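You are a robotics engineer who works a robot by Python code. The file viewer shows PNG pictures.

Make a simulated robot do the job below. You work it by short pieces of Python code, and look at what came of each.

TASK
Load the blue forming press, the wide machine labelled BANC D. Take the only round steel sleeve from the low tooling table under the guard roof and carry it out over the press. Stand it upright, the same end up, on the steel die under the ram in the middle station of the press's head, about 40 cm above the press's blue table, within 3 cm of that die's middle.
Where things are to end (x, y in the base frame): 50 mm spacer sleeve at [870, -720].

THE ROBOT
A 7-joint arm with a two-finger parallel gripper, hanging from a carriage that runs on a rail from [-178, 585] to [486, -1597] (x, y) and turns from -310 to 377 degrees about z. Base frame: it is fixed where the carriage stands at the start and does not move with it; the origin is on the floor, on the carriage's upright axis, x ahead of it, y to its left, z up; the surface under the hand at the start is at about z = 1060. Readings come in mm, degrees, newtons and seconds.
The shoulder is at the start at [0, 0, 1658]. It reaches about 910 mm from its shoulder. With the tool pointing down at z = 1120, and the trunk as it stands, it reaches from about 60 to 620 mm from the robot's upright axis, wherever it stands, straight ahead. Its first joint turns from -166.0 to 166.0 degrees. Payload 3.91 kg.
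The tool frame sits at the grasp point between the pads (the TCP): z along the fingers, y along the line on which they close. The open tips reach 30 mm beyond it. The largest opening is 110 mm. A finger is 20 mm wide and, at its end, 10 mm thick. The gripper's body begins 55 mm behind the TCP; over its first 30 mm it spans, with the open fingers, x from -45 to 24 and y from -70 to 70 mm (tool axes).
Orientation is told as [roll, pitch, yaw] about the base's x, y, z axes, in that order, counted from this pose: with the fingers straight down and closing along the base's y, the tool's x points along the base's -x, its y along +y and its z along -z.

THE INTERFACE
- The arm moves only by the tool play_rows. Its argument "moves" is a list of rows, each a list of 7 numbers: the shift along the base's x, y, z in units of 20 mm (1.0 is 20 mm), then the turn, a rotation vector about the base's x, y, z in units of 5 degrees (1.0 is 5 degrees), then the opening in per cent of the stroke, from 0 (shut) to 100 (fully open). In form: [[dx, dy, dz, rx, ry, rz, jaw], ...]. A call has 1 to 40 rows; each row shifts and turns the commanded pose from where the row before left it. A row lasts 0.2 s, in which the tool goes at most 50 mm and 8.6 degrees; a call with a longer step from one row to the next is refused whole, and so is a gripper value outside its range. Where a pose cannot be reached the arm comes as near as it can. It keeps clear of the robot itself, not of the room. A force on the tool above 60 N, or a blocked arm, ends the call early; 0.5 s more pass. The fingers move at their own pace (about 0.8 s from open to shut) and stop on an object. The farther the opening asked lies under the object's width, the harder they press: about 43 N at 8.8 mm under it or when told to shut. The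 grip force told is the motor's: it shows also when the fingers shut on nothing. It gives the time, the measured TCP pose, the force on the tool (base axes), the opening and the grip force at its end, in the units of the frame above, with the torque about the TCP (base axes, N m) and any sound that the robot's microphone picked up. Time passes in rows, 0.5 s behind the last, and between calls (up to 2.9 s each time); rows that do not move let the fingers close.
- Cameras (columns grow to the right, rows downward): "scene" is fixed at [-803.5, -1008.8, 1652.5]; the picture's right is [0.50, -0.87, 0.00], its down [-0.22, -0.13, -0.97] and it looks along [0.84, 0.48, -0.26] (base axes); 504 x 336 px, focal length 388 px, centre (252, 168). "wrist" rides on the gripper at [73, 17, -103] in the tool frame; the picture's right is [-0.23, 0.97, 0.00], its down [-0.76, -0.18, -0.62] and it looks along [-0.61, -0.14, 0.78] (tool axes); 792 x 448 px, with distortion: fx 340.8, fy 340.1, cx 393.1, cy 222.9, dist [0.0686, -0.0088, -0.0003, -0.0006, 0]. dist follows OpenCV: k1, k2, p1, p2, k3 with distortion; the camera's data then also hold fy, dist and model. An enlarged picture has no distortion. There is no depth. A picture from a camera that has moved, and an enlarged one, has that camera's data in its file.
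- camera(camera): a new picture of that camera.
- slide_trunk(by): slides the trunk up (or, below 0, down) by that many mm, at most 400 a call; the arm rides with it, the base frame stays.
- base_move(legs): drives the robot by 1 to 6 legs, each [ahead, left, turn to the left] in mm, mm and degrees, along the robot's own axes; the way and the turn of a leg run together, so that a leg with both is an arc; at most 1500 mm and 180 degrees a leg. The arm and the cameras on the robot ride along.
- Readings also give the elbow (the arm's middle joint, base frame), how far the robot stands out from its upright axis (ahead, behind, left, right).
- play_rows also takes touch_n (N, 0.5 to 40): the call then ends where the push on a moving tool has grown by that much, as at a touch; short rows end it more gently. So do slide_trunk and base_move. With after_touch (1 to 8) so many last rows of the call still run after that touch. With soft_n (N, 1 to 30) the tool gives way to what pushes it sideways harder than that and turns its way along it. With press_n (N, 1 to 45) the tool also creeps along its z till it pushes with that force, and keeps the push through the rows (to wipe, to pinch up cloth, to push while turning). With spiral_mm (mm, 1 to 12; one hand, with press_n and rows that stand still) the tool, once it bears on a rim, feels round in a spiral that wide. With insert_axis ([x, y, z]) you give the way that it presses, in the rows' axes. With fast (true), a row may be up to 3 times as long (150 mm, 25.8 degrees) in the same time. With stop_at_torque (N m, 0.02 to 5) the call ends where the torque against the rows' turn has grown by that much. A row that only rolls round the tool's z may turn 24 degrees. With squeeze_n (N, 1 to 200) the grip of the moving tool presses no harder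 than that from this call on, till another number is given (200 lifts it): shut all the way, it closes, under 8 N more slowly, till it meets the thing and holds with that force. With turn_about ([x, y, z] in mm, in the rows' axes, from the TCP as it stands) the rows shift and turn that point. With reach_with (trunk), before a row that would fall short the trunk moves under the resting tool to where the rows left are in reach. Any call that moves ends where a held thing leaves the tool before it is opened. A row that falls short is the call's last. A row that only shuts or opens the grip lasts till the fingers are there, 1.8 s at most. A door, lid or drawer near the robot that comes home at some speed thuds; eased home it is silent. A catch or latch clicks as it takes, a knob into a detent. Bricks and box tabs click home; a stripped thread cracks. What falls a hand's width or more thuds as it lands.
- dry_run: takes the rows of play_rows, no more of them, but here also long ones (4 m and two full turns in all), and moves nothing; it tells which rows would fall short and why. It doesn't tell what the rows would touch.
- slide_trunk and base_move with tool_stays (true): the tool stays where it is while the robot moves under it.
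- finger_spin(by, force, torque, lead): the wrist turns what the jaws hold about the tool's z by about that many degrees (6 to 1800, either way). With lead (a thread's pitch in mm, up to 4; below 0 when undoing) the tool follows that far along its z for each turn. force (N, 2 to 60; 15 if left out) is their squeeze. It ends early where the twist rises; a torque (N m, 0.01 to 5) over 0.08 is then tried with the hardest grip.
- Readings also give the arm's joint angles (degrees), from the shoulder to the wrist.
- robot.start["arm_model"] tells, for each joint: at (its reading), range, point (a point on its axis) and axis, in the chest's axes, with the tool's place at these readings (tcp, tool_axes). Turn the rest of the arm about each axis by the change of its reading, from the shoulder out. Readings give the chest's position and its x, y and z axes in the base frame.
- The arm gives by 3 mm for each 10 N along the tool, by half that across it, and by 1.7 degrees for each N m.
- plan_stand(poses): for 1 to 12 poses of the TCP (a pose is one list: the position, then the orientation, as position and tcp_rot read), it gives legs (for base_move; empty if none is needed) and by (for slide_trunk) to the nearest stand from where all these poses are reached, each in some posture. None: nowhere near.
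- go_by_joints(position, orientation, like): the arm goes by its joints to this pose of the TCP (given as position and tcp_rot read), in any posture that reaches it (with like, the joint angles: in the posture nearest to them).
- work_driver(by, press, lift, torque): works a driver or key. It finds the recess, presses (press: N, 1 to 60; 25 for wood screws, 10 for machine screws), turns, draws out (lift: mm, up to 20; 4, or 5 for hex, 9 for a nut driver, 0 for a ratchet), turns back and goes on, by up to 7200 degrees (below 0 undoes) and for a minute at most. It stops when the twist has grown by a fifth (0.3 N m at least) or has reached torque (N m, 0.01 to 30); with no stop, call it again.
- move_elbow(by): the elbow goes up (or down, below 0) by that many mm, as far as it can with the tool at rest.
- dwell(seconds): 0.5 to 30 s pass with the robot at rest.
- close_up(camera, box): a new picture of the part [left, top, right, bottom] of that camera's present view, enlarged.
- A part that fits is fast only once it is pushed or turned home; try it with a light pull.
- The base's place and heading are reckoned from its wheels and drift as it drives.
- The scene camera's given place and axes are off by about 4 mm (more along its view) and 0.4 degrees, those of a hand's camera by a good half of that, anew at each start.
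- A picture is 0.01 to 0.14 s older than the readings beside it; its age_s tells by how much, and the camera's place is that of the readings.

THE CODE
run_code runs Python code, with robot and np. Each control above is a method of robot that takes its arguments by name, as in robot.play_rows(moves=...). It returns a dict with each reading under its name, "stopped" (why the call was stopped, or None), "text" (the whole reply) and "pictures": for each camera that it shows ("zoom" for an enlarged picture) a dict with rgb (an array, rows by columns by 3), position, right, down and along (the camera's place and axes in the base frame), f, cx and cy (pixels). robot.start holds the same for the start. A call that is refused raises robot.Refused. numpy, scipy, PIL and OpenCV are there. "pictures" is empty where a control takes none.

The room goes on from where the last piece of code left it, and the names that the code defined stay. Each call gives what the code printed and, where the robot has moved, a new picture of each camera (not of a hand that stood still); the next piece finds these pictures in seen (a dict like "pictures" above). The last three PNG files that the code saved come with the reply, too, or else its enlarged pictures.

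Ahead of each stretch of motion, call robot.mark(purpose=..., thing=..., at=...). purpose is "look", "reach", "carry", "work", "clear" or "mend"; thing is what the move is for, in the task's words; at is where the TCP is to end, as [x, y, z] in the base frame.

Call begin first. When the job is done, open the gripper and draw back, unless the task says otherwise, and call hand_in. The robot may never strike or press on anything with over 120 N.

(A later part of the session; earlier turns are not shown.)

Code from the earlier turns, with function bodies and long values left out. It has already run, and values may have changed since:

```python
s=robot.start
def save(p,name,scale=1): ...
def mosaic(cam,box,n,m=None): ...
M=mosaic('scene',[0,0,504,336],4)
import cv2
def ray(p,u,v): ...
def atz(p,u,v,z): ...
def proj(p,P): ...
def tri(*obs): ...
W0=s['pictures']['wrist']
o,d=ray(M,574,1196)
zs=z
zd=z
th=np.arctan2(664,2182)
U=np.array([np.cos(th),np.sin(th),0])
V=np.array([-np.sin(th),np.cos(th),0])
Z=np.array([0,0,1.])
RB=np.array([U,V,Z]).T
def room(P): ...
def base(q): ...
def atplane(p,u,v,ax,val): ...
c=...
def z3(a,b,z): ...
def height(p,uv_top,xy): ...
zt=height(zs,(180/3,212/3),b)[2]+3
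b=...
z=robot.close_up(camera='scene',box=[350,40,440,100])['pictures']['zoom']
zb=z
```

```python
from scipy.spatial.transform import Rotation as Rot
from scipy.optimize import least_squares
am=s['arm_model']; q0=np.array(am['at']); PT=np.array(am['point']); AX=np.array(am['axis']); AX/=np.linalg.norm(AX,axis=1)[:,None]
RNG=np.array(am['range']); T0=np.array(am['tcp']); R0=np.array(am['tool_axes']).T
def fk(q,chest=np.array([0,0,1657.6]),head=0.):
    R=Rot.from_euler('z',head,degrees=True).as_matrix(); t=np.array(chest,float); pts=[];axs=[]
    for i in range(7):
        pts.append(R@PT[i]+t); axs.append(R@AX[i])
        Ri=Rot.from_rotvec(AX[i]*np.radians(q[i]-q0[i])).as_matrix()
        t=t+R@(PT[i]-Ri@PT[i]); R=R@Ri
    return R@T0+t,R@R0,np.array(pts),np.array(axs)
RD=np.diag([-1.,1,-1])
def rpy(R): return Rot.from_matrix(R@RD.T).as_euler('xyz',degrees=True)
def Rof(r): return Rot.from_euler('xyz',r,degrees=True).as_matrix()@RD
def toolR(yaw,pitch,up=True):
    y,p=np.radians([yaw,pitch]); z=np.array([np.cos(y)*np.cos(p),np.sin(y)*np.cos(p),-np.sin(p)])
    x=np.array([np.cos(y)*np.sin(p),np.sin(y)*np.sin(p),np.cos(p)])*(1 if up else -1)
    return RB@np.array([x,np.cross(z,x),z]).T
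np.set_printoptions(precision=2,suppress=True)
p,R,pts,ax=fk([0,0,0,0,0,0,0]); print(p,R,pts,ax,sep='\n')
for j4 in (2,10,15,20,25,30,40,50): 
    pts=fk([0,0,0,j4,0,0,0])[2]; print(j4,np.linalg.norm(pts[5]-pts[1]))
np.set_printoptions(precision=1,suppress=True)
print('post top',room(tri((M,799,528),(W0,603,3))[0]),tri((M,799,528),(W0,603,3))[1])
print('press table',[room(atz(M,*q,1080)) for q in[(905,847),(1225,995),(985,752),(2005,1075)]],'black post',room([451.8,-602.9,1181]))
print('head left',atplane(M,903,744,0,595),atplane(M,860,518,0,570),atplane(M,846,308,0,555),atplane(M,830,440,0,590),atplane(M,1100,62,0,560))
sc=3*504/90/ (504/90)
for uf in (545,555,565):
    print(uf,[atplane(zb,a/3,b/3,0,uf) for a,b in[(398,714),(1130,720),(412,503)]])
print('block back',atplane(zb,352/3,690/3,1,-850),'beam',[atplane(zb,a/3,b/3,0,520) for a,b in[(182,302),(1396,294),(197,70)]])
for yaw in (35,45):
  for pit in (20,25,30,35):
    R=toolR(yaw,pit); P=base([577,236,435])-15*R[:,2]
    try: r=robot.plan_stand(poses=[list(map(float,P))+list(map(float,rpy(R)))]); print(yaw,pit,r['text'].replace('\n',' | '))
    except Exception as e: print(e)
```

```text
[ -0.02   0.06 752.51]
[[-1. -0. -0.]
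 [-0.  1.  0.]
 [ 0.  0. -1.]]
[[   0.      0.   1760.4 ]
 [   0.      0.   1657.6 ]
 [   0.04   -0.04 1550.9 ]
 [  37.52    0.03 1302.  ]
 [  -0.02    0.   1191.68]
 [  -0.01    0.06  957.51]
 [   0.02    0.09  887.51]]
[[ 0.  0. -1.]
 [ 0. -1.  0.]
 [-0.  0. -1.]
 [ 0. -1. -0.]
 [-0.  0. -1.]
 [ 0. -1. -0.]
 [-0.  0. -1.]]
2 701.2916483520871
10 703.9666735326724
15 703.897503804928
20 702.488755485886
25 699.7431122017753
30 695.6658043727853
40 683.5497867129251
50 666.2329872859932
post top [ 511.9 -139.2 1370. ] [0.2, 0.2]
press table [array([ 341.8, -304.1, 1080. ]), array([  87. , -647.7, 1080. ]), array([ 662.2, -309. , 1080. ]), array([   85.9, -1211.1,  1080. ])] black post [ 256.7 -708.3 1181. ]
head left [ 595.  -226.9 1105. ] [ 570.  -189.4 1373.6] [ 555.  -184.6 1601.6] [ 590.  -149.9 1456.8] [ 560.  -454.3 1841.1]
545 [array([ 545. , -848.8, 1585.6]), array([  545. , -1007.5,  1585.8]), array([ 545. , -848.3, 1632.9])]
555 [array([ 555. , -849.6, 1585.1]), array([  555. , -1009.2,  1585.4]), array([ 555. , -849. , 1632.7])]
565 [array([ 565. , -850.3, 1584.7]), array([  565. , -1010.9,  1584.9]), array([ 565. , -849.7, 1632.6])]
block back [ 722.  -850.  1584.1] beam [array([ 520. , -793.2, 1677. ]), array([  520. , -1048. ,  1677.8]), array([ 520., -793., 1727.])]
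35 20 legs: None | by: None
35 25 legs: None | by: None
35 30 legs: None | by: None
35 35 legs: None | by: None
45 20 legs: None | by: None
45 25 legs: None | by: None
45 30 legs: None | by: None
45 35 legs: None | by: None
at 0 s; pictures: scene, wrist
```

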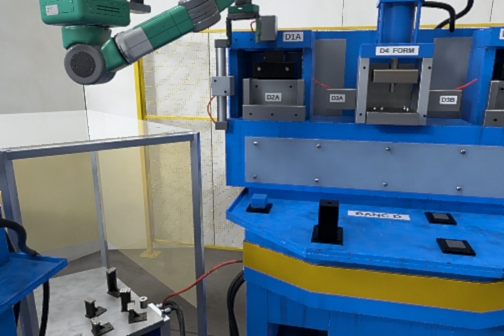

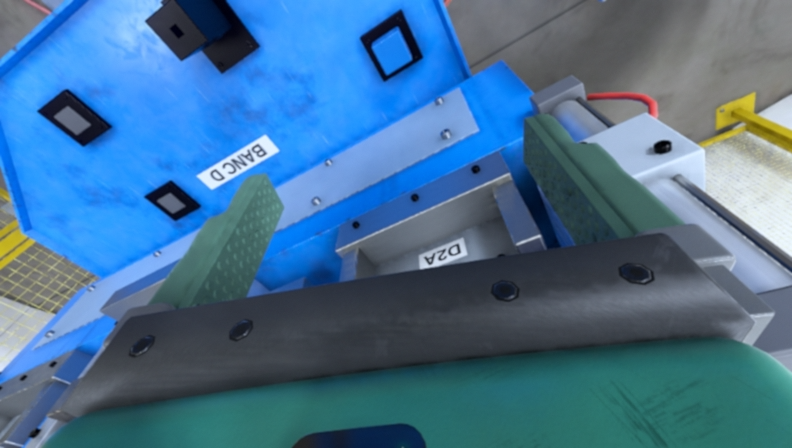

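```python
def pose(P,R): return list(map(float,P))+list(map(float,rpy(R)))
def ps(*pp):
    try: return robot.plan_stand(poses=list(pp))['text'].replace('\n',' | ')
    except Exception as e: return str(e)
for up in (True,False):
 for yaw in (0,20,45):
  for pit in (20,30,40,50,60,75,90):
    R=toolR(yaw,pit,up); P=base([577,236,435])-15*R[:,2]
    w=room(P-205*R[:,2])
    print(up,yaw,pit,round(float(np.hypot(w[0],1077.6-w[2]))),ps(pose(P,R)))
for pit in (10,30):
    R=toolR(0,pit); print(pit,ps(pose(base([600,-935,1510]),R)))
```

```text
True 0 20 677 legs: None | by: None
True 0 30 658 legs: None | by: None
True 0 40 647 legs: None | by: None
True 0 50 644 legs: None | by: None
True 0 60 650 legs: None | by: None
True 0 75 675 legs: None | by: None
True 0 90 715 legs: None | by: None
True 20 20 684 legs: None | by: None
True 20 30 665 legs: None | by: None
True 20 40 653 legs: None | by: None
True 20 50 650 legs: None | by: None
True 20 60 655 legs: None | by: None
True 20 75 678 legs: None | by: None
True 20 90 715 legs: None | by: None
True 45 20 712 legs: None | by: None
True 45 30 692 legs: None | by: None
True 45 40 679 legs: None | by: None
True 45 50 673 legs: None | by: None
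True 45 60 673 legs: None | by: None
True 45 75 688 legs: None | by: None
True 45 90 715 legs: None | by: None
False 0 20 677 legs: None | by: None
False 0 30 658 legs: None | by: None
False 0 40 647 legs: None | by: None
False 0 50 644 legs: None | by: None
False 0 60 650 legs: None | by: None
False 0 75 675 legs: None | by: None
False 0 90 715 legs: None | by: None
False 20 20 684 legs: None | by: None
False 20 30 665 legs: None | by: None
False 20 40 653 legs: None | by: None
False 20 50 650 legs: None | by: None
False 20 60 655 legs: None | by: None
False 20 75 678 legs: None | by: None
False 20 90 715 legs: None | by: None
False 45 20 712 legs: None | by: None
False 45 30 692 legs: None | by: None
False 45 40 679 legs: None | by: None
False 45 50 673 legs: None | by: None
False 45 60 673 legs: None | by: None
False 45 75 688 legs: None | by: None
False 45 90 715 legs: None | by: None
10 legs: [[159.8, -525.3, 0.0]] | by: 0.0
30 legs: [[166.2, -546.2, 0.0]] | by: 0.0
at 0 s; pictures: scene, wrist
```

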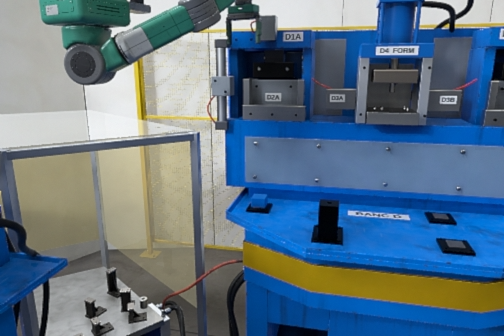

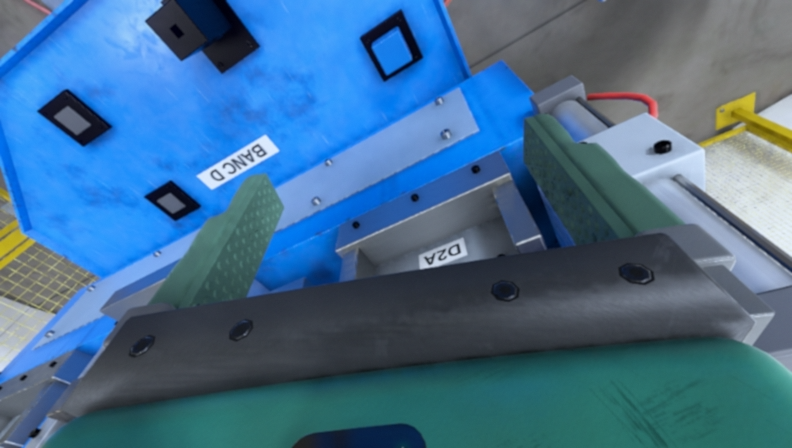

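```python
for z in (450,500,550,600,650,700,800):
    R=toolR(20,50,False); P=base([577,236,z])
    print(z,ps(pose(P,R)),'||',ps(pose(base([300,0,z]),R)))
def cur(r): return np.array(r['position']),Rof(r['tcp_rot'])
def row(P0,R0_,P1,R1,jaw):
    return list((np.array(P1)-P0)/20)+list(np.degrees(Rot.from_matrix(R1@R0_.T).as_rotvec())/5)+[jaw]
P0,Rc=cur(s)
for (yaw,pit,up) in [(20,50,False),(45,30,False)]:
    R=toolR(yaw,pit,up); P=base([577,236,435])-15*R[:,2]
    Pm=base([300,-100,1200])
    print(robot.dry_run(moves=[row(P0,Rc,Pm,R,100),row(Pm,R,P,R,100)])['text'])
    print(robot.dry_run(moves=[row(P0,Rc,Pm,R,100),row(Pm,R,P+base([0,-100,580]),R,100)])['text'])
```

```text
450 legs: None | by: None || legs: [] | by: -500.0
500 legs: None | by: None || legs: [] | by: -500.0
550 legs: [[-34.5, 113.4, 0.0]] | by: -500.0 || legs: [] | by: -500.0
600 legs: [[-34.5, 113.4, 0.0]] | by: -500.0 || legs: [] | by: -400.0
650 legs: [[-34.5, 113.4, 0.0]] | by: -500.0 || legs: [] | by: -400.0
700 legs: [[-13.6, 44.7, 0.0]] | by: -500.0 || legs: [] | by: -300.0
800 legs: [[-13.6, 44.7, 0.0]] | by: -400.0 || legs: [] | by: -200.0
would fall short: row 2 (row 2: the arm is stretched; short by 476.0 mm and 0.0 degrees; the last pose is in reach with the trunk moved by -550.0 mm; with reach_with the robot looks for a place from which the rows are in reach)
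every row is in reach
would fall short: row 2 (row 2: the arm is stretched; short by 541.0 mm and 0.0 degrees; no clear posture reaches the last pose from here; with reach_with the robot looks for a place from which the rows are in reach)
every row is in reach
at 0 s; pictures: scene, wrist
```

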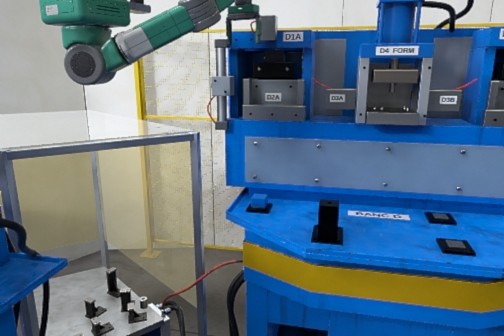

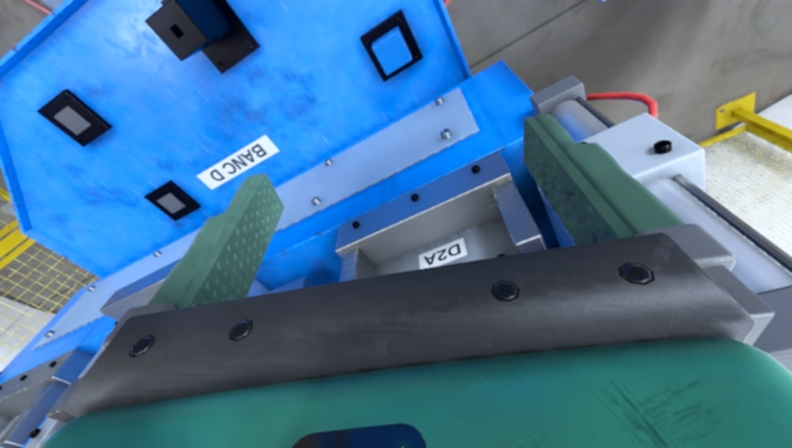

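```python
from scipy.interpolate import PchipInterpolator, CubicSpline
from scipy.spatial.transform import RotationSpline, Slerp
def path(P0,R0_,j0,wps,step=40,ang=7,ease=True,n=None):
    Ps=np.array([P0]+[w[0] for w in wps],float); Rs=Rot.from_matrix([R0_]+[w[1] for w in wps]); js=[j0]+[w[2] for w in wps]
    d=np.maximum(np.linalg.norm(np.diff(Ps,axis=0),axis=1)/step,np.degrees((Rs[1:]*Rs[:-1].inv()).magnitude())/ang)+1e-6
    t=np.r_[0,np.cumsum(d)]
    fp=PchipInterpolator(t,Ps); fr=Slerp(t,Rs)
    n=n or int(np.ceil(t[-1]))+(2 if ease else 0)
    w=np.ones(n)
    if ease and n>=4: w[0]=w[-1]=.35; w[1]=w[-2]=.75
    tt=np.minimum(np.r_[0,np.cumsum(w)]/w.sum()*t[-1],t[-1])
    PP=fp(tt); RR=fr(tt).as_matrix(); JJ=np.interp(tt,t,js)
    rows=[[float(x) for x in row(PP[i],RR[i],PP[i+1],RR[i+1],JJ[i+1])] for i in range(n)]
    return rows,PP,RR
def ik(q,P,R,chest,head=0.):
    qs=np.array(q,float)
    def f(x):
        p,Rr,_,_=fk(x,chest,head)
        return np.r_[p-P,np.degrees(Rot.from_matrix(Rr@R.T).as_rotvec())*3,(x-qs)*0.02]
    r=least_squares(f,np.clip(qs,RNG[:,0]+.01,RNG[:,1]-.01),bounds=(RNG[:,0],RNG[:,1]))
    return r.x,np.linalg.norm(r.fun[:6])
def sim(q,PP,RR,chest,head=0.,every=2):
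    for i,(P,R) in enumerate(zip(PP,RR)):
        q,e=ik(q,P,R,chest,head); pts=fk(q,chest,head)[2]
        if i%every==0 or i==len(PP)-1: print(i,np.round(q),round(e,1),'tcp',np.round(room(P)),'wr',np.round(room(pts[5])),'el',np.round(room(pts[3])))
    return q
def show(r):
    print('stopped',r['stopped'],'| t',r['clock'],'| room',room(r['position']),'rot',r['tcp_rot'],'F',r['force'],'T',r['wrist_torque'],'open',r['opening'],r['grasp_force'])
    print('  q',r['joint angles'],'elbow',room(r['elbow']),'chest',room(r['chest position']),r['robot x, y, heading'],r['trunk travel left (down, up)'])
    for l in r['text'].split('\n'):
        if l.split(':')[0] not in s: print('  >',l)
P0,Rc=cur(s)
A=base([285,-65,1180]); RA=toolR(45,70,False)
rows1,PP,RR=path(P0,Rc,100,[(base([360,-230,1450]),toolR(15,80,False),80),(A,RA,62)])
print(len(rows1),robot.dry_run(moves=rows1)['text'])
q=sim(q0,PP,RR,[0,0,1657.6])
Rg=toolR(45,35,False)
_,PP,RR=path(A-[0,0,580],RA,62,[(base([577,236,435])-15*Rg[:,2],Rg,62)])
q=sim(q,PP,RR,[0,0,1077.6])
```

```text
19 every row is in reach
0 [  62.  114.  -71.   68.  107. -115.   13.] 0.0 tcp [ 400. -363. 1762.] wr [ 400. -363. 1967.] el [  95. -309. 1811.]
2 [  66.  109.  -71.   79.  106. -111.   15.] 0.0 tcp [ 397. -349. 1721.] wr [ 392. -349. 1926.] el [  76. -324. 1787.]
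4 [  71.  102.  -72.   94.  104. -103.   16.] 0.0 tcp [ 390. -321. 1649.] wr [ 377. -322. 1853.] el [  49. -344. 1744.]
6 [ 74.  95. -75. 106.  98. -97.  15.] 0.0 tcp [ 381. -291. 1578.] wr [ 360. -294. 1782.] el [  29. -354. 1700.]
8 [ 77.  89. -81. 116.  92. -91.  13.] 0.0 tcp [ 370. -259. 1508.] wr [ 342. -265. 1711.] el [  13. -357. 1656.]
10 [ 79.  83. -88. 123.  83. -85.  10.] 0.0 tcp [ 358. -225. 1440.] wr [ 323. -235. 1642.] el [  -1. -355. 1614.]
12 [ 82.  77. -98. 127.  74. -79.   7.] 0.0 tcp [ 344. -189. 1374.] wr [ 303. -209. 1574.] el [ -14. -347. 1573.]
14 [  84.   72. -109.  129.   64.  -73.    2.] 0.0 tcp [ 327. -151. 1309.] wr [ 282. -180. 1507.] el [ -26. -335. 1536.]
16 [  85.   67. -120.  129.   55.  -66.   -2.] 0.0 tcp [ 307. -110. 1245.] wr [ 259. -149. 1441.] el [ -35. -321. 1503.]
18 [  85.   63. -130.  126.   47.  -59.   -6.] 0.0 tcp [ 289.  -73. 1191.] wr [ 239. -120. 1384.] el [ -38. -306. 1477.]
19 [  85.   63. -131.  126.   45.  -58.   -7.] 0.0 tcp [ 285.  -65. 1180.] wr [ 235. -115. 1373.] el [ -38. -303. 1472.]
0 [  85.   63. -131.  126.   45.  -58.   -7.] 0.0 tcp [285. -65. 600.] wr [ 235. -115.  793.] el [ -38. -303.  892.]
2 [  82.   57. -131.  121.   43.  -56.   -7.] 0.0 tcp [313. -36. 585.] wr [255. -94. 773.] el [ -18. -287.  865.]
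4 [  76.   48. -128.  112.   40.  -51.   -7.] 0.0 tcp [363.  16. 557.] wr [292. -56. 735.] el [  18. -250.  822.]
6 [  67.   39. -122.  101.   39.  -44.  -10.] 0.0 tcp [414.  68. 529.] wr [329. -17. 695.] el [  53. -204.  789.]
8 [  53.   32. -111.   86.   41.  -34.  -15.] 0.0 tcp [465. 120. 501.] wr [367.  23. 653.] el [  94. -155.  769.]
10 [ 29.  33. -99.  67.  50. -19. -18.] 0.0 tcp [515. 173. 473.] wr [407.  64. 609.] el [ 157. -109.  775.]
12 [  -1.   47. -114.   41.   64.    9.    6.] 0.0 tcp [559. 218. 448.] wr [442. 101. 569.] el [249. -34. 823.]
13 [  -9.   48. -118.   32.   63.   15.   16.] 0.0 tcp [568. 227. 444.] wr [450. 109. 561.] el [253.  -1. 825.]
at 0 s; pictures: scene, wrist
```

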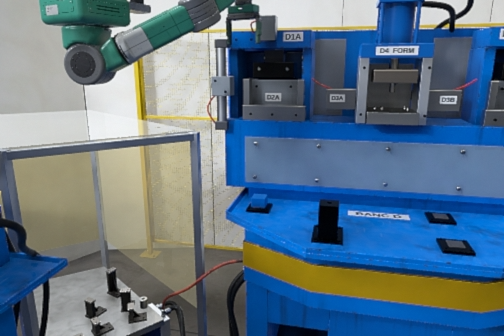

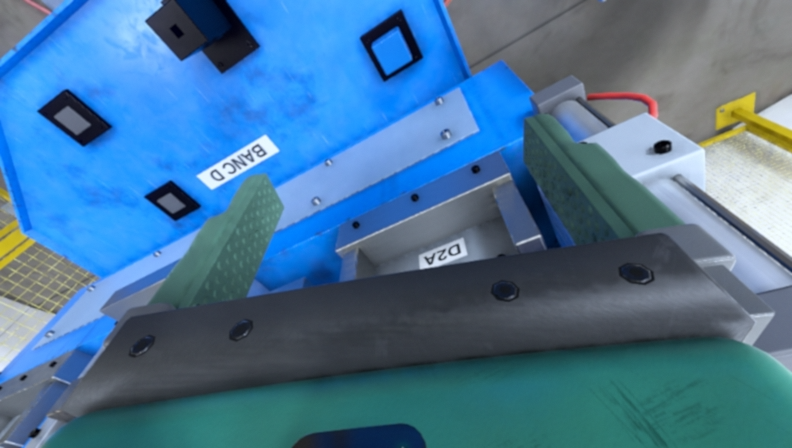

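```python
robot.mark(purpose='reach',thing='round steel sleeve',at=[float(x) for x in base([568,227,444])])
r=robot.play_rows(moves=rows1); show(r)
W1=r['pictures']['wrist']; S1=r['pictures']['scene']
save(W1,'a.png',2)
c=proj(S1,r['position']); print(c)
z=robot.close_up(camera='scene',box=[c[0]-54,c[1]-56,c[0]+54,c[1]+16])['pictures']['zoom']; zh1=z; save(z,'b.png',3)
```

```text
stopped None | t 4.3 | room [ 283.9  -63.7 1180.2] rot [-0.3, -19.9, 61.8] F [0.1, 0.0, 1.0] T [0.0, -0.02, 0.02] open 69.0 0.0
  q [84.0, 64.0, -131.9, 125.9, 44.8, -56.8, -4.5] elbow [ -27.3 -305.9 1477.6] chest [   0.7   -0.2 1657.4] [0.5, -1.0, 0.2] [-580.0, 0.0]
  > joints allow a turn about the tool's z of: [220.0, -210.0]
Traceback (most recent call last):
  File "code10", line 4, in <module>
    W1=r['pictures']['wrist']; S1=r['pictures']['scene']
       ~~~~~~~~~~~~~^^^^^^^^^
KeyError: 'wrist'
at 4 s; pictures: scene, wrist
```

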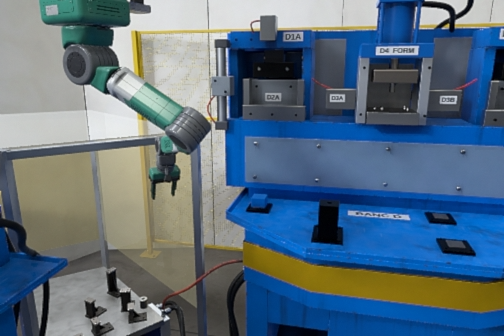

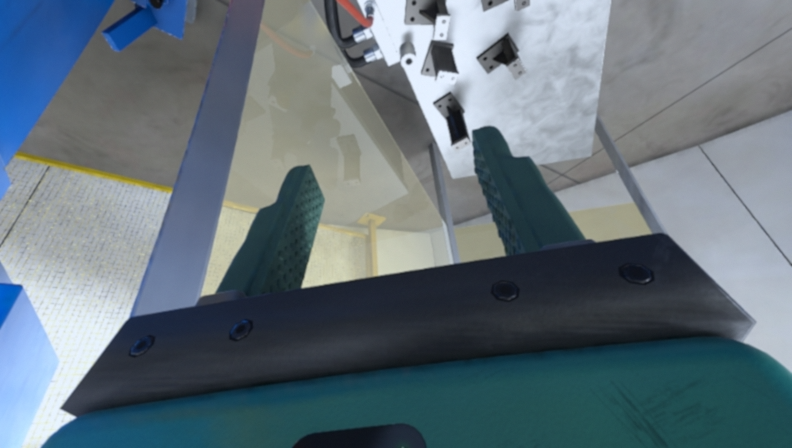

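```python
W1=seen['wrist']; S1=seen['scene']; r1=r
zw1=robot.close_up(camera='wrist',box=[320,0,497,100])['pictures']['zoom']; save(zw1,'a.png',2); print(zw1['rgb'].shape)
c=proj(S1,r['position']); print(c)
zh1=robot.close_up(camera='scene',box=[c[0]-54,c[1]-56,c[0]+54,c[1]+16])['pictures']['zoom']; save(zh1,'b.png',3)
print(proj(zw1,base([577,236,450]))*2, proj(zh1,r['position'])*3,proj(zh1,W1['position'])*3)
```

```text
(447, 792, 3)
[163.3 188.3]
[806.2 510.5] [755.8 783.9] [814.  642.2]
at 4 s; pictures: a.png, b.png
```

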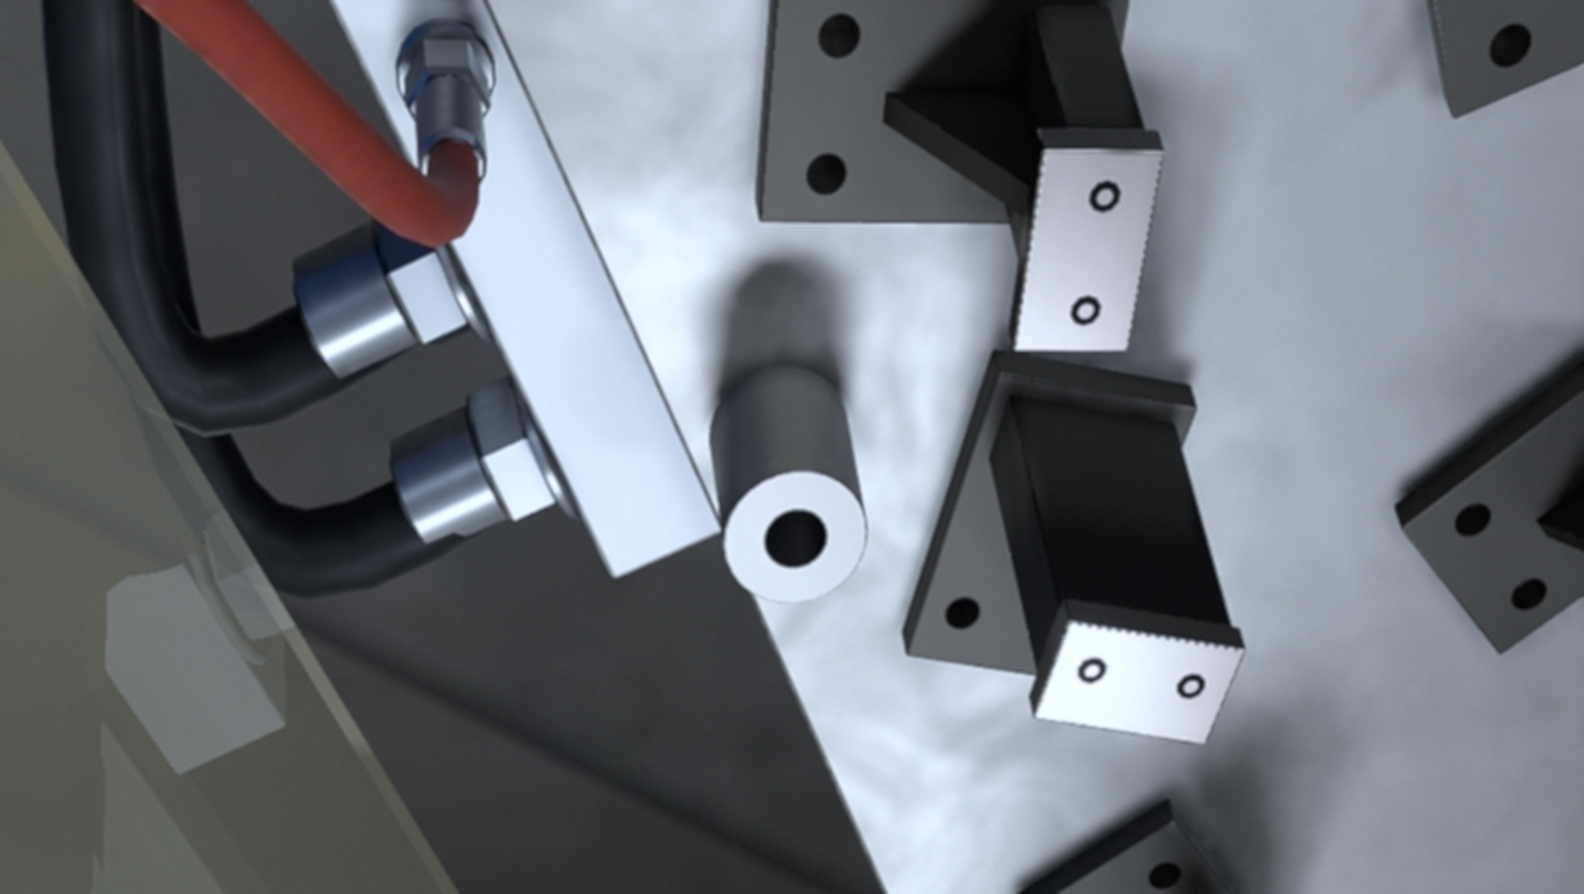

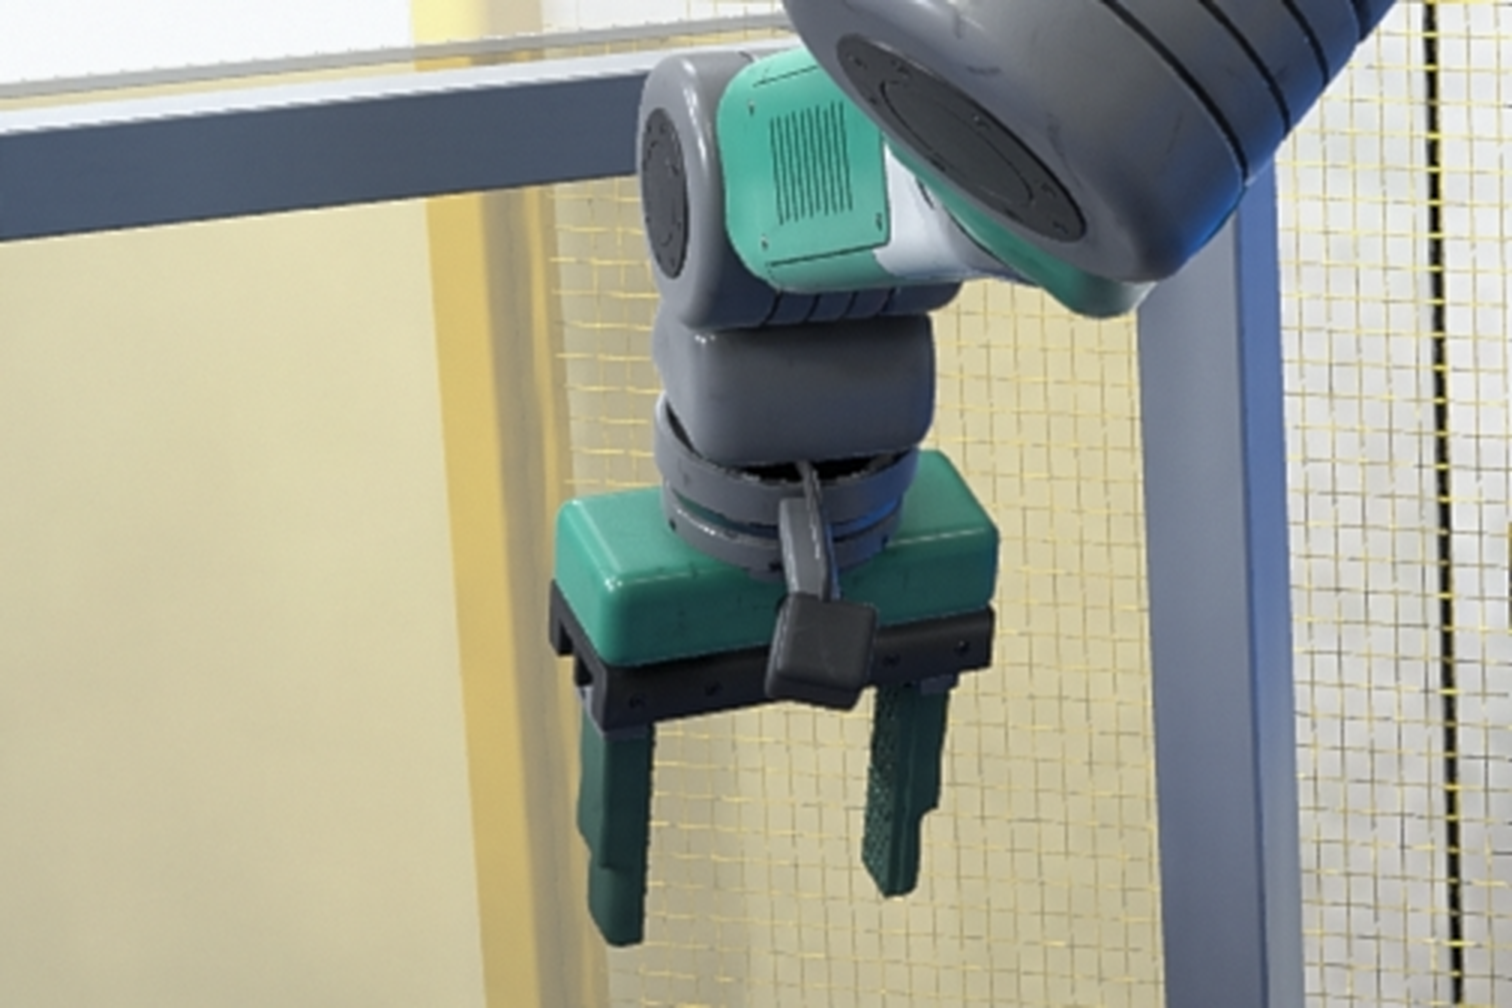

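```python
def T(a,b):
    X,e=tri((zs,a[0]/3,a[1]/3),(zw1,b[0]/2,b[1]/2)); return room(X),e[0]
F={'sleeve top':((600,336),(796,538)),'short s1':((367,497),(1104,196)),'short s2':((367,440),(1085,310)),
'short c1':((432,513),(1041,150)),'short c2':((429,411),(1015,350)),'short c3':((320,427),(1128,350)),'short c4':((322,530),(1163,150)),
'hole1':((604,680),(839,36)),'hole2':((600,609),(826,174)),'base corner':((657,574),(762,220)),
'tall s1':((325,177),(1092,670)),'tall s2':((224,183),(1191,686)),'tall c':((360,202),(1070,622)),'tall hole':((403,390),(962,612)),
'manifold':((755,418),(615,576)),'ferrule top':((953,535),(452,160)),'table-manif':((687,445),(719,530))}
for k,(a,b) in F.items(): print(k,*T(a,b))
# hose: match wrist points onto the scene curve
hs=np.array([(953,535),(955,440),(975,370),(1020,325),(1090,280),(1200,243),(1300,200),(1400,150),(1510,85)])
hs=np.vstack([np.linspace(hs[i],hs[i+1],20) for i in range(len(hs)-1)])
for b in [(450,215),(420,212),(350,155),(260,75),(185,5)]:
    c=sorted([(T(a,b)[1],tuple(a)) for a in hs])[0]; print(b,c,T(c[1],b)[0])
print('rear corner',room(tri((M,420,1066),(W1,452,178))[0]))
print('post mid',room(tri((M,800,1200),(W1,245,5))[0]),tri((M,800,1200),(W1,245,5))[1])
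```

```text
sleeve top [589.4 242.6 441.2] 0.5
short s1 [459.3 242.1 474.2] 0.3
short s2 [484.6 256.7 473.4] 0.2
short c1 [459.2 222.3 472.3] 0.3
short c2 [502.5 247.8 472.3] 0.0
short c3 [487.2 273.1 473.4] 0.0
short c4 [443.5 247.4 473.8] 0.2
hole1 [485.6 188.8 405.4] 0.6
hole2 [516.1 206.3 404.5] 0.7
base corner [534.9 198.3 404.4] 0.7
tall s1 [546.9 302.4 512.5] 0.1
tall s2 [537.  329.2 512.8] 0.0
tall c [539.1 287.6 511.4] 0.7
tall hole [602.8 318.2 402.7] 0.4
manifold [665.1 235.7 364.3] 1.1
ferrule top [559.  115.7 413.9] 1.2
table-manif [631.4 245.7 376.1] 3.7
(450, 215) (0.1, (np.float64(962.3684210526316), np.float64(414.2105263157895))) [551.5 107.6 460.1]
(420, 212) (0.1, (np.float64(991.578947368421), np.float64(353.42105263157896))) [542.   92.4 488.4]
(350, 155) (0.0, (np.float64(1053.157894736842), np.float64(303.6842105263158))) [524.6  63.6 519.8]
(260, 75) (0.2, (np.float64(1124.7368421052631), np.float64(268.3157894736842))) [507.6  32.7 546.4]
(185, 5) (0.1, (np.float64(1182.6315789473683), np.float64(248.8421052631579))) [495.7   9.5 563.3]
rear corner [946.5 711.  379.6]
post mid [ 611.7 -104.   488.3] [33.8, 33.8]
at 4 s; pictures: none, as the robot has not moved
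```

```python
def zoom_at(cam,P,w,name=None,scale=2):
    p=robot.camera(camera=cam)['pictures'][cam]; c=proj(p,P); H,Wd=p['rgb'].shape[:2]; h=w*H/Wd
    l=float(np.clip(c[0]-w/2,0,Wd-w)); t=float(np.clip(c[1]-h/2,0,H-h))
    z=robot.close_up(camera=cam,box=[l,t,l+w,t+h])['pictures']['zoom']
    if name: save(z,name,scale)
    return z
r=robot.slide_trunk(by=-290); show(r)
if not r['stopped']:
    zw2=zoom_at('wrist',base([560,230,441]),250,'a.png')
    r=robot.slide_trunk(by=-290); show(r)
    zw3=zoom_at('wrist',base([560,230,441]),250,'b.png')
    zh3=zoom_at('scene',np.array(r['position'])+[0,0,60],150,'c.png',3)
    r3=r
```

```text
stopped None | t 8.5 | room [284.5 -65.4 892.7] rot [-0.3, -19.9, 61.8] F [0.3, -0.7, 0.6] T [-0.01, -0.02, 0.04] open 69.0 0.0
  q [83.6, 64.5, -132.0, 125.9, 44.9, -56.4, -4.0] elbow [ -27.4 -313.9 1189.1] chest [  -0.3    1.8 1368.6] [0.5, -1.0, 0.2] [-290.0, 290.0]
stopped None | t 12.6 | room [285.5 -65.5 601.8] rot [-0.2, -19.9, 61.6] F [-0.1, 1.0, 0.5] T [0.02, 0.0, -0.01] open 69.0 0.0
  q [83.5, 64.7, -131.9, 126.1, 45.0, -56.5, -3.8] elbow [ -26.7 -310.9  903.3] chest [  -0.6    0.9 1076.7] [0.5, -1.0, 0.2] [0.0, 580.0]
at 13 s; pictures: scene, wrist, a.png, b.png, c.png
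```

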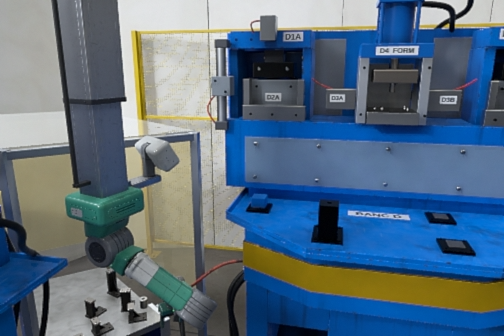

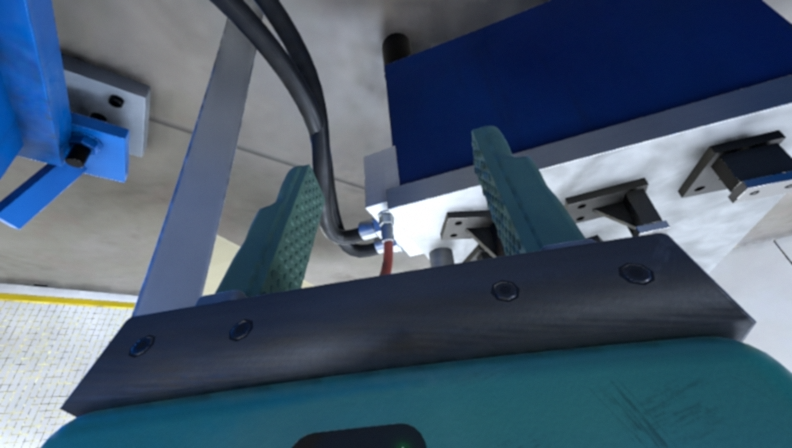

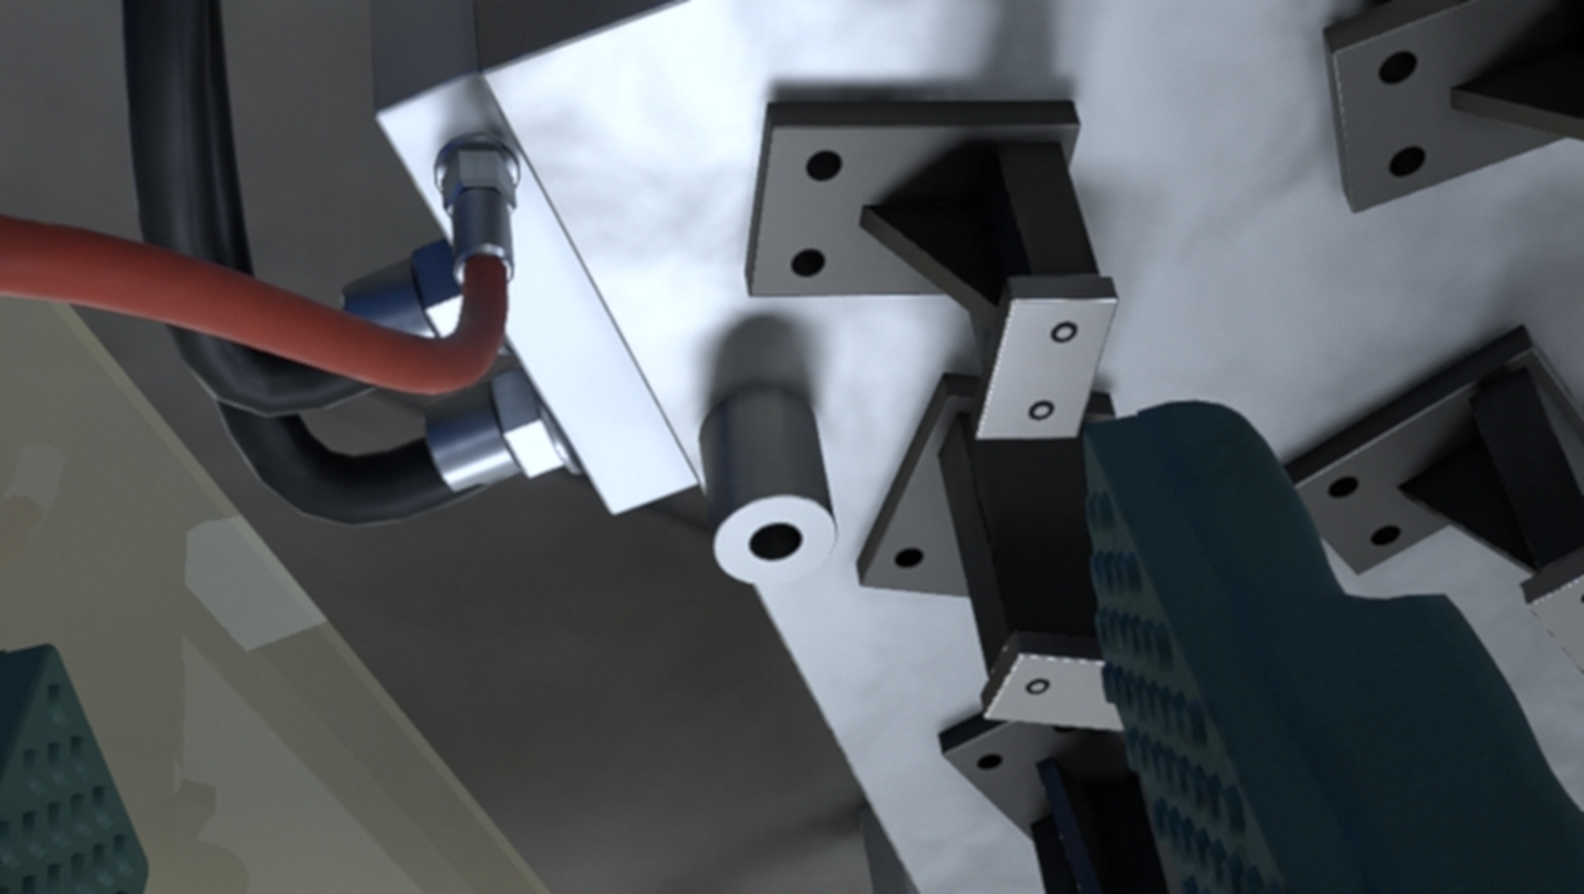

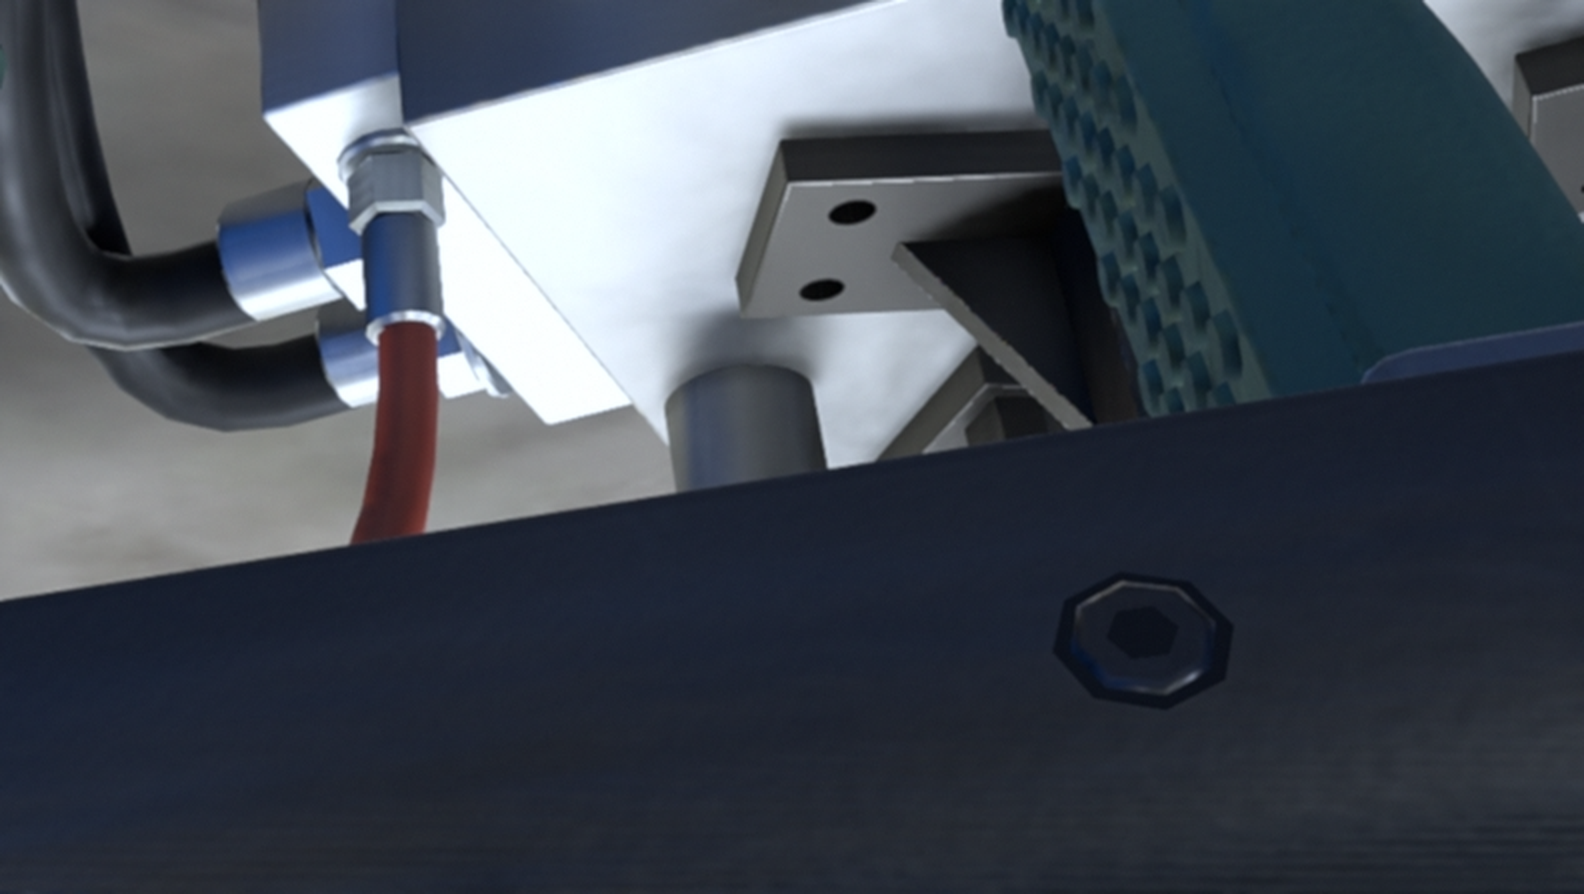

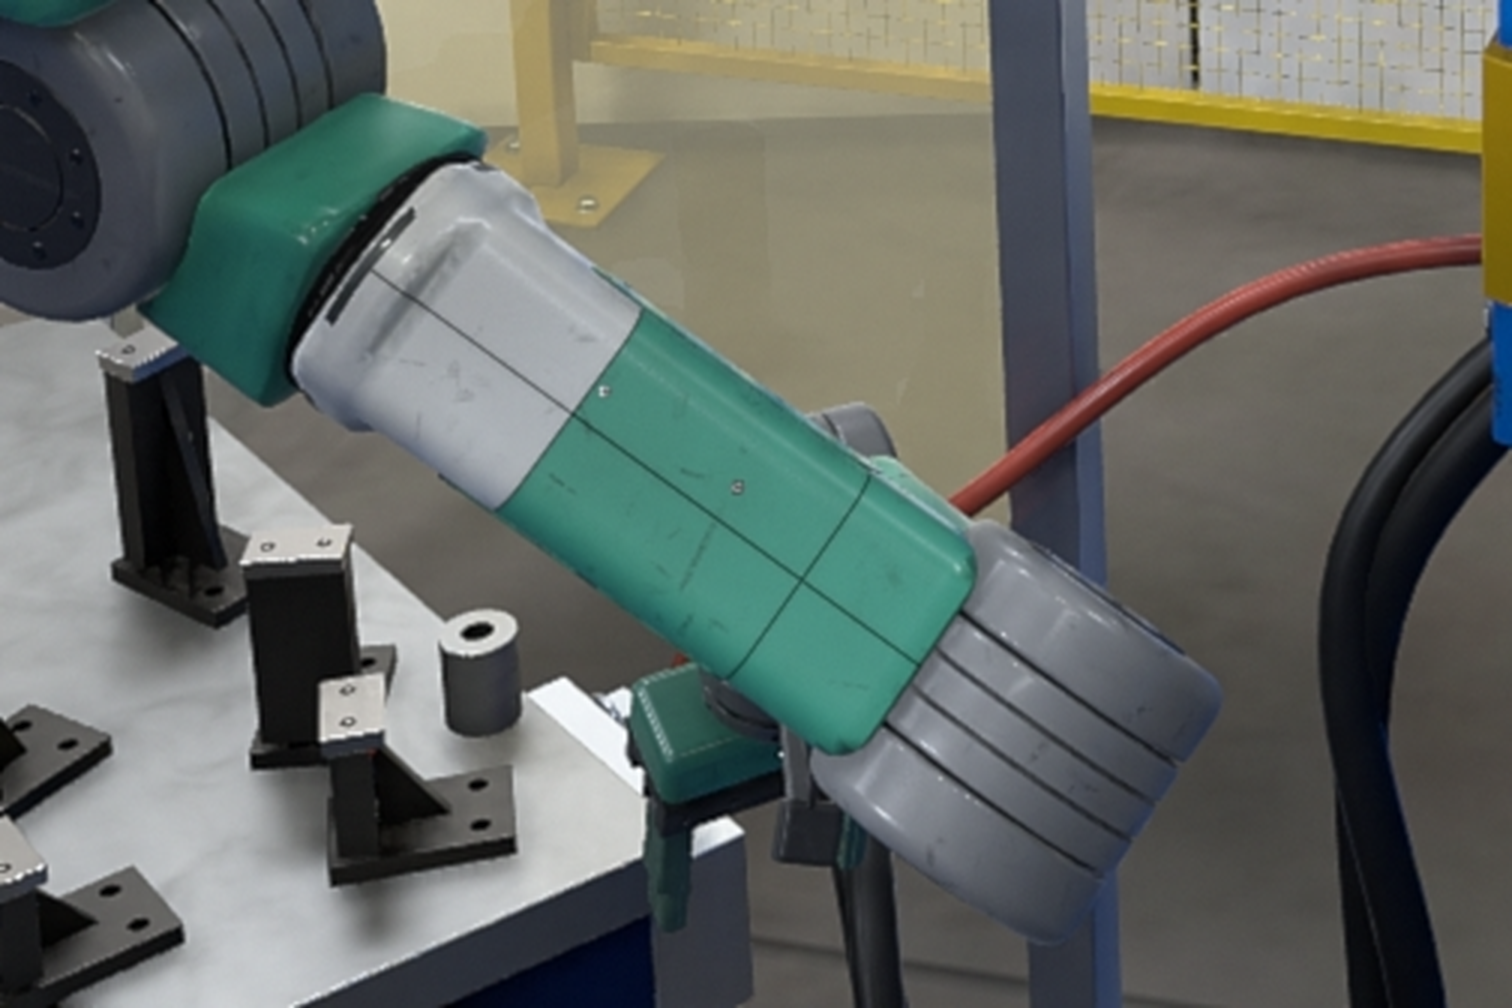

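```python
OBS={
'sleeve':[(zs,600,336,3),(zw1,796,538,2),(zw2,775,541,2)],
's1':[(zs,367,497,3),(zw1,1104,196,2),(zw2,1064,332,2)],
's2':[(zs,367,440,3),(zw1,1085,310,2),(zw2,1041,410,2)],
'c1':[(zs,432,513,3),(zw1,1041,150,2),(zw2,1011,298,2)],
'c2':[(zs,429,411,3),(zw1,1015,350,2),(zw2,977,438,2)],
'h1':[(zs,604,680,3),(zw1,839,36,2),(zw2,824,165,2),(zw3,852,211,2)],
'h2':[(zs,600,609,3),(zw1,826,174,2),(zw2,808,263,2),(zw3,821,290,2)],
'bc':[(zs,657,574,3),(zw1,762,220,2),(zw2,750,295,2),(zw3,743,317,2)],
'ts1':[(zs,325,177,3),(zw1,1092,670,2),(zw2,1037,686,2)],
'th':[(zs,403,390,3),(zw1,962,612,2),(zw2,908,557,2)],
'man':[(zs,755,418,3),(zw1,615,576,2),(zw2,613,514,2),(zw3,549,424,2)],
'man2':[(zs,1075,693,3),(zw2,377,117,2),(zw3,264,117,2)],
'tcorner':[(zs,970,700,3),(zw2,483,74,2),(zw3,407,124,2)],
'rib':[(zs,551,657,3),(zw1,886,96,2),(zw2,866,207,2),(zw3,899,244,2)],
'btn':[(M,1317,811,1),(W0,178,31,1)],'pad1':[(M,1762,864,1),(W0,172,202,1)],'pad2':[(M,1822,976,1),(W0,73,120,1)],
'b1':[(M,1023,576,1),(W0,447,134,1)],'b2':[(M,1276,585,1),(W0,317,201,1)],'b3':[(M,1003,456,1),(W0,476,169,1)],'b4':[(M,1088,458,1),(W0,415,197,1)],'b5':[(M,1184,460,1),(W0,356,225,1)],
}
def isscene(p): return abs(p['position'][0]+803.5)<1
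def corr(p,c):
    q=dict(p); Rm=np.array([p['right'],p['down'],p['along']]).T
    q['position']=p['position']+Rm@c[3:]; Rn=Rm@Rot.from_rotvec(np.radians(c[:3])).as_matrix()
    q['right'],q['down'],q['along']=Rn.T; return q
tipA=np.array(r1['position'])+30*Rof(r1['tcp_rot'])[:,2]
KN=[(zh1,754,913,3,tipA),(M,800+790*4/18,790*4/18,1,np.array(s['position'])+[0,0,-30])]
def BA():
    global cs,cw,PX
    names=list(OBS); X0=np.array([tri(*[(p,a/k,b/k) for p,a,b,k in OBS[n]])[0] for n in names])
    def f(x):
        cs,cw=x[:6],x[6:12]; X=x[12:].reshape(-1,3); res=[cs[:3]/.3,cs[3:]/4,cw[:3]/.2,cw[3:]/2]
        for n,P in zip(names,X):
            for p,a,b,k in OBS[n]:
                sg=.0006 if isscene(p) else (.003 if p is W0 else .0015)
                res.append((proj(corr(p,cs if isscene(p) else cw),P)-[a/k,b/k])/p['f']/sg)
        for p,a,b,k,P in KN: res.append((proj(corr(p,cs),P)-[a/k,b/k])/p['f']/.001)
        return np.concatenate(res)
    o=least_squares(f,np.r_[np.zeros(12),X0.ravel()]); cs,cw=o.x[:6],o.x[6:12]
    PX={n:room(P) for n,P in zip(names,o.x[12:].reshape(-1,3))}
    print('rms',np.sqrt(np.mean(o.fun**2)),np.round(cs,2).tolist(),np.round(cw,2).tolist())
BA()
for n,P in PX.items():
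    w=[(p,a/k,b/k) for p,a,b,k in OBS[n] if not isscene(p)]
    print(n,P,room(tri(*w)[0]) if len(w)>1 else '')
for p,a,b,k,P in KN: print(proj(p,P)*k,proj(corr(p,cs),P)*k,a,b)
a=np.linspace(0,2*np.pi,200); Tt=base(PX['sleeve'])
for p in (zw1,zw2,zw3):
    for dz in (0,-50):
        c=np.array([proj(corr(p,cw),Tt+[20*np.cos(t),20*np.sin(t),dz]) for t in a])*2; print(dz,c.min(0),c.max(0))
```

```text
rms 0.48731093798918007 [0.38, 0.04, 0.05, -4.01, 0.28, 9.57] [-0.38, 0.13, -0.2, 1.71, -0.43, -0.1]
sleeve [580.2 235.3 469.9] [573.5 226.8 474.6]
s1 [454.2 235.6 499.9] [449.  226.9 505.6]
s2 [478.5 249.6 499.8] [473.1 240.8 505. ]
c1 [454.  216.2 497.9] [449.2 208.5 502.6]
c2 [495.8 240.7 499.1] [490.2 232.2 504.4]
h1 [481.7 184.6 430.2] [478.1 178.9 430.9]
h2 [511.1 201.4 430.6] [507.3 195.3 431.3]
bc [529.7 193.3 430.4] [525.8 187.4 430.8]
ts1 [537.6 292.8 540.1] [532.7 284.3 543. ]
th [593.3 309.2 432.5] [586.6 299.7 437.2]
man [655.5 229.2 394.4] [650.7 222.6 394.4]
man2 [555.3  79.4 391.8] [551.4  74.7 392.2]
tcorner [513.2  90.1 416.5] [510.2  85.6 416.2]
rib [486.9 203.6 430.9] [483.4 197.8 431.5]
btn [ 263.2 -703.8 1188.9] 
pad1 [  520.9 -1135.3  1077.2] 
pad2 [  260.9 -1125.   1076.7] 
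b1 [ 594.1 -367.2 1322. ] 
b2 [ 595.3 -643.  1323.5] 
b3 [ 598.1 -343.5 1453.2] 
b4 [ 597.9 -437.4 1453.4] 
b5 [ 598.7 -540.9 1453.8] 
[749.8 868.7] [751.9 907.1] 754 913
[972.2 169.9] [974.8 177.5] 975.5555555555555 175.55555555555554
0 [724.7 470.5] [869.6 604.8]
-50 [709.9 364. ] [850.4 498.4]
0 [712.2 494. ] [836.4 582.9]
-50 [696.5 382.9] [816.2 473.7]
0 [690.6 544.4] [848.7 605.6]
-50 [665.6 364. ] [816.3 432.6]
at 13 s; pictures: none, as the robot has not moved
```

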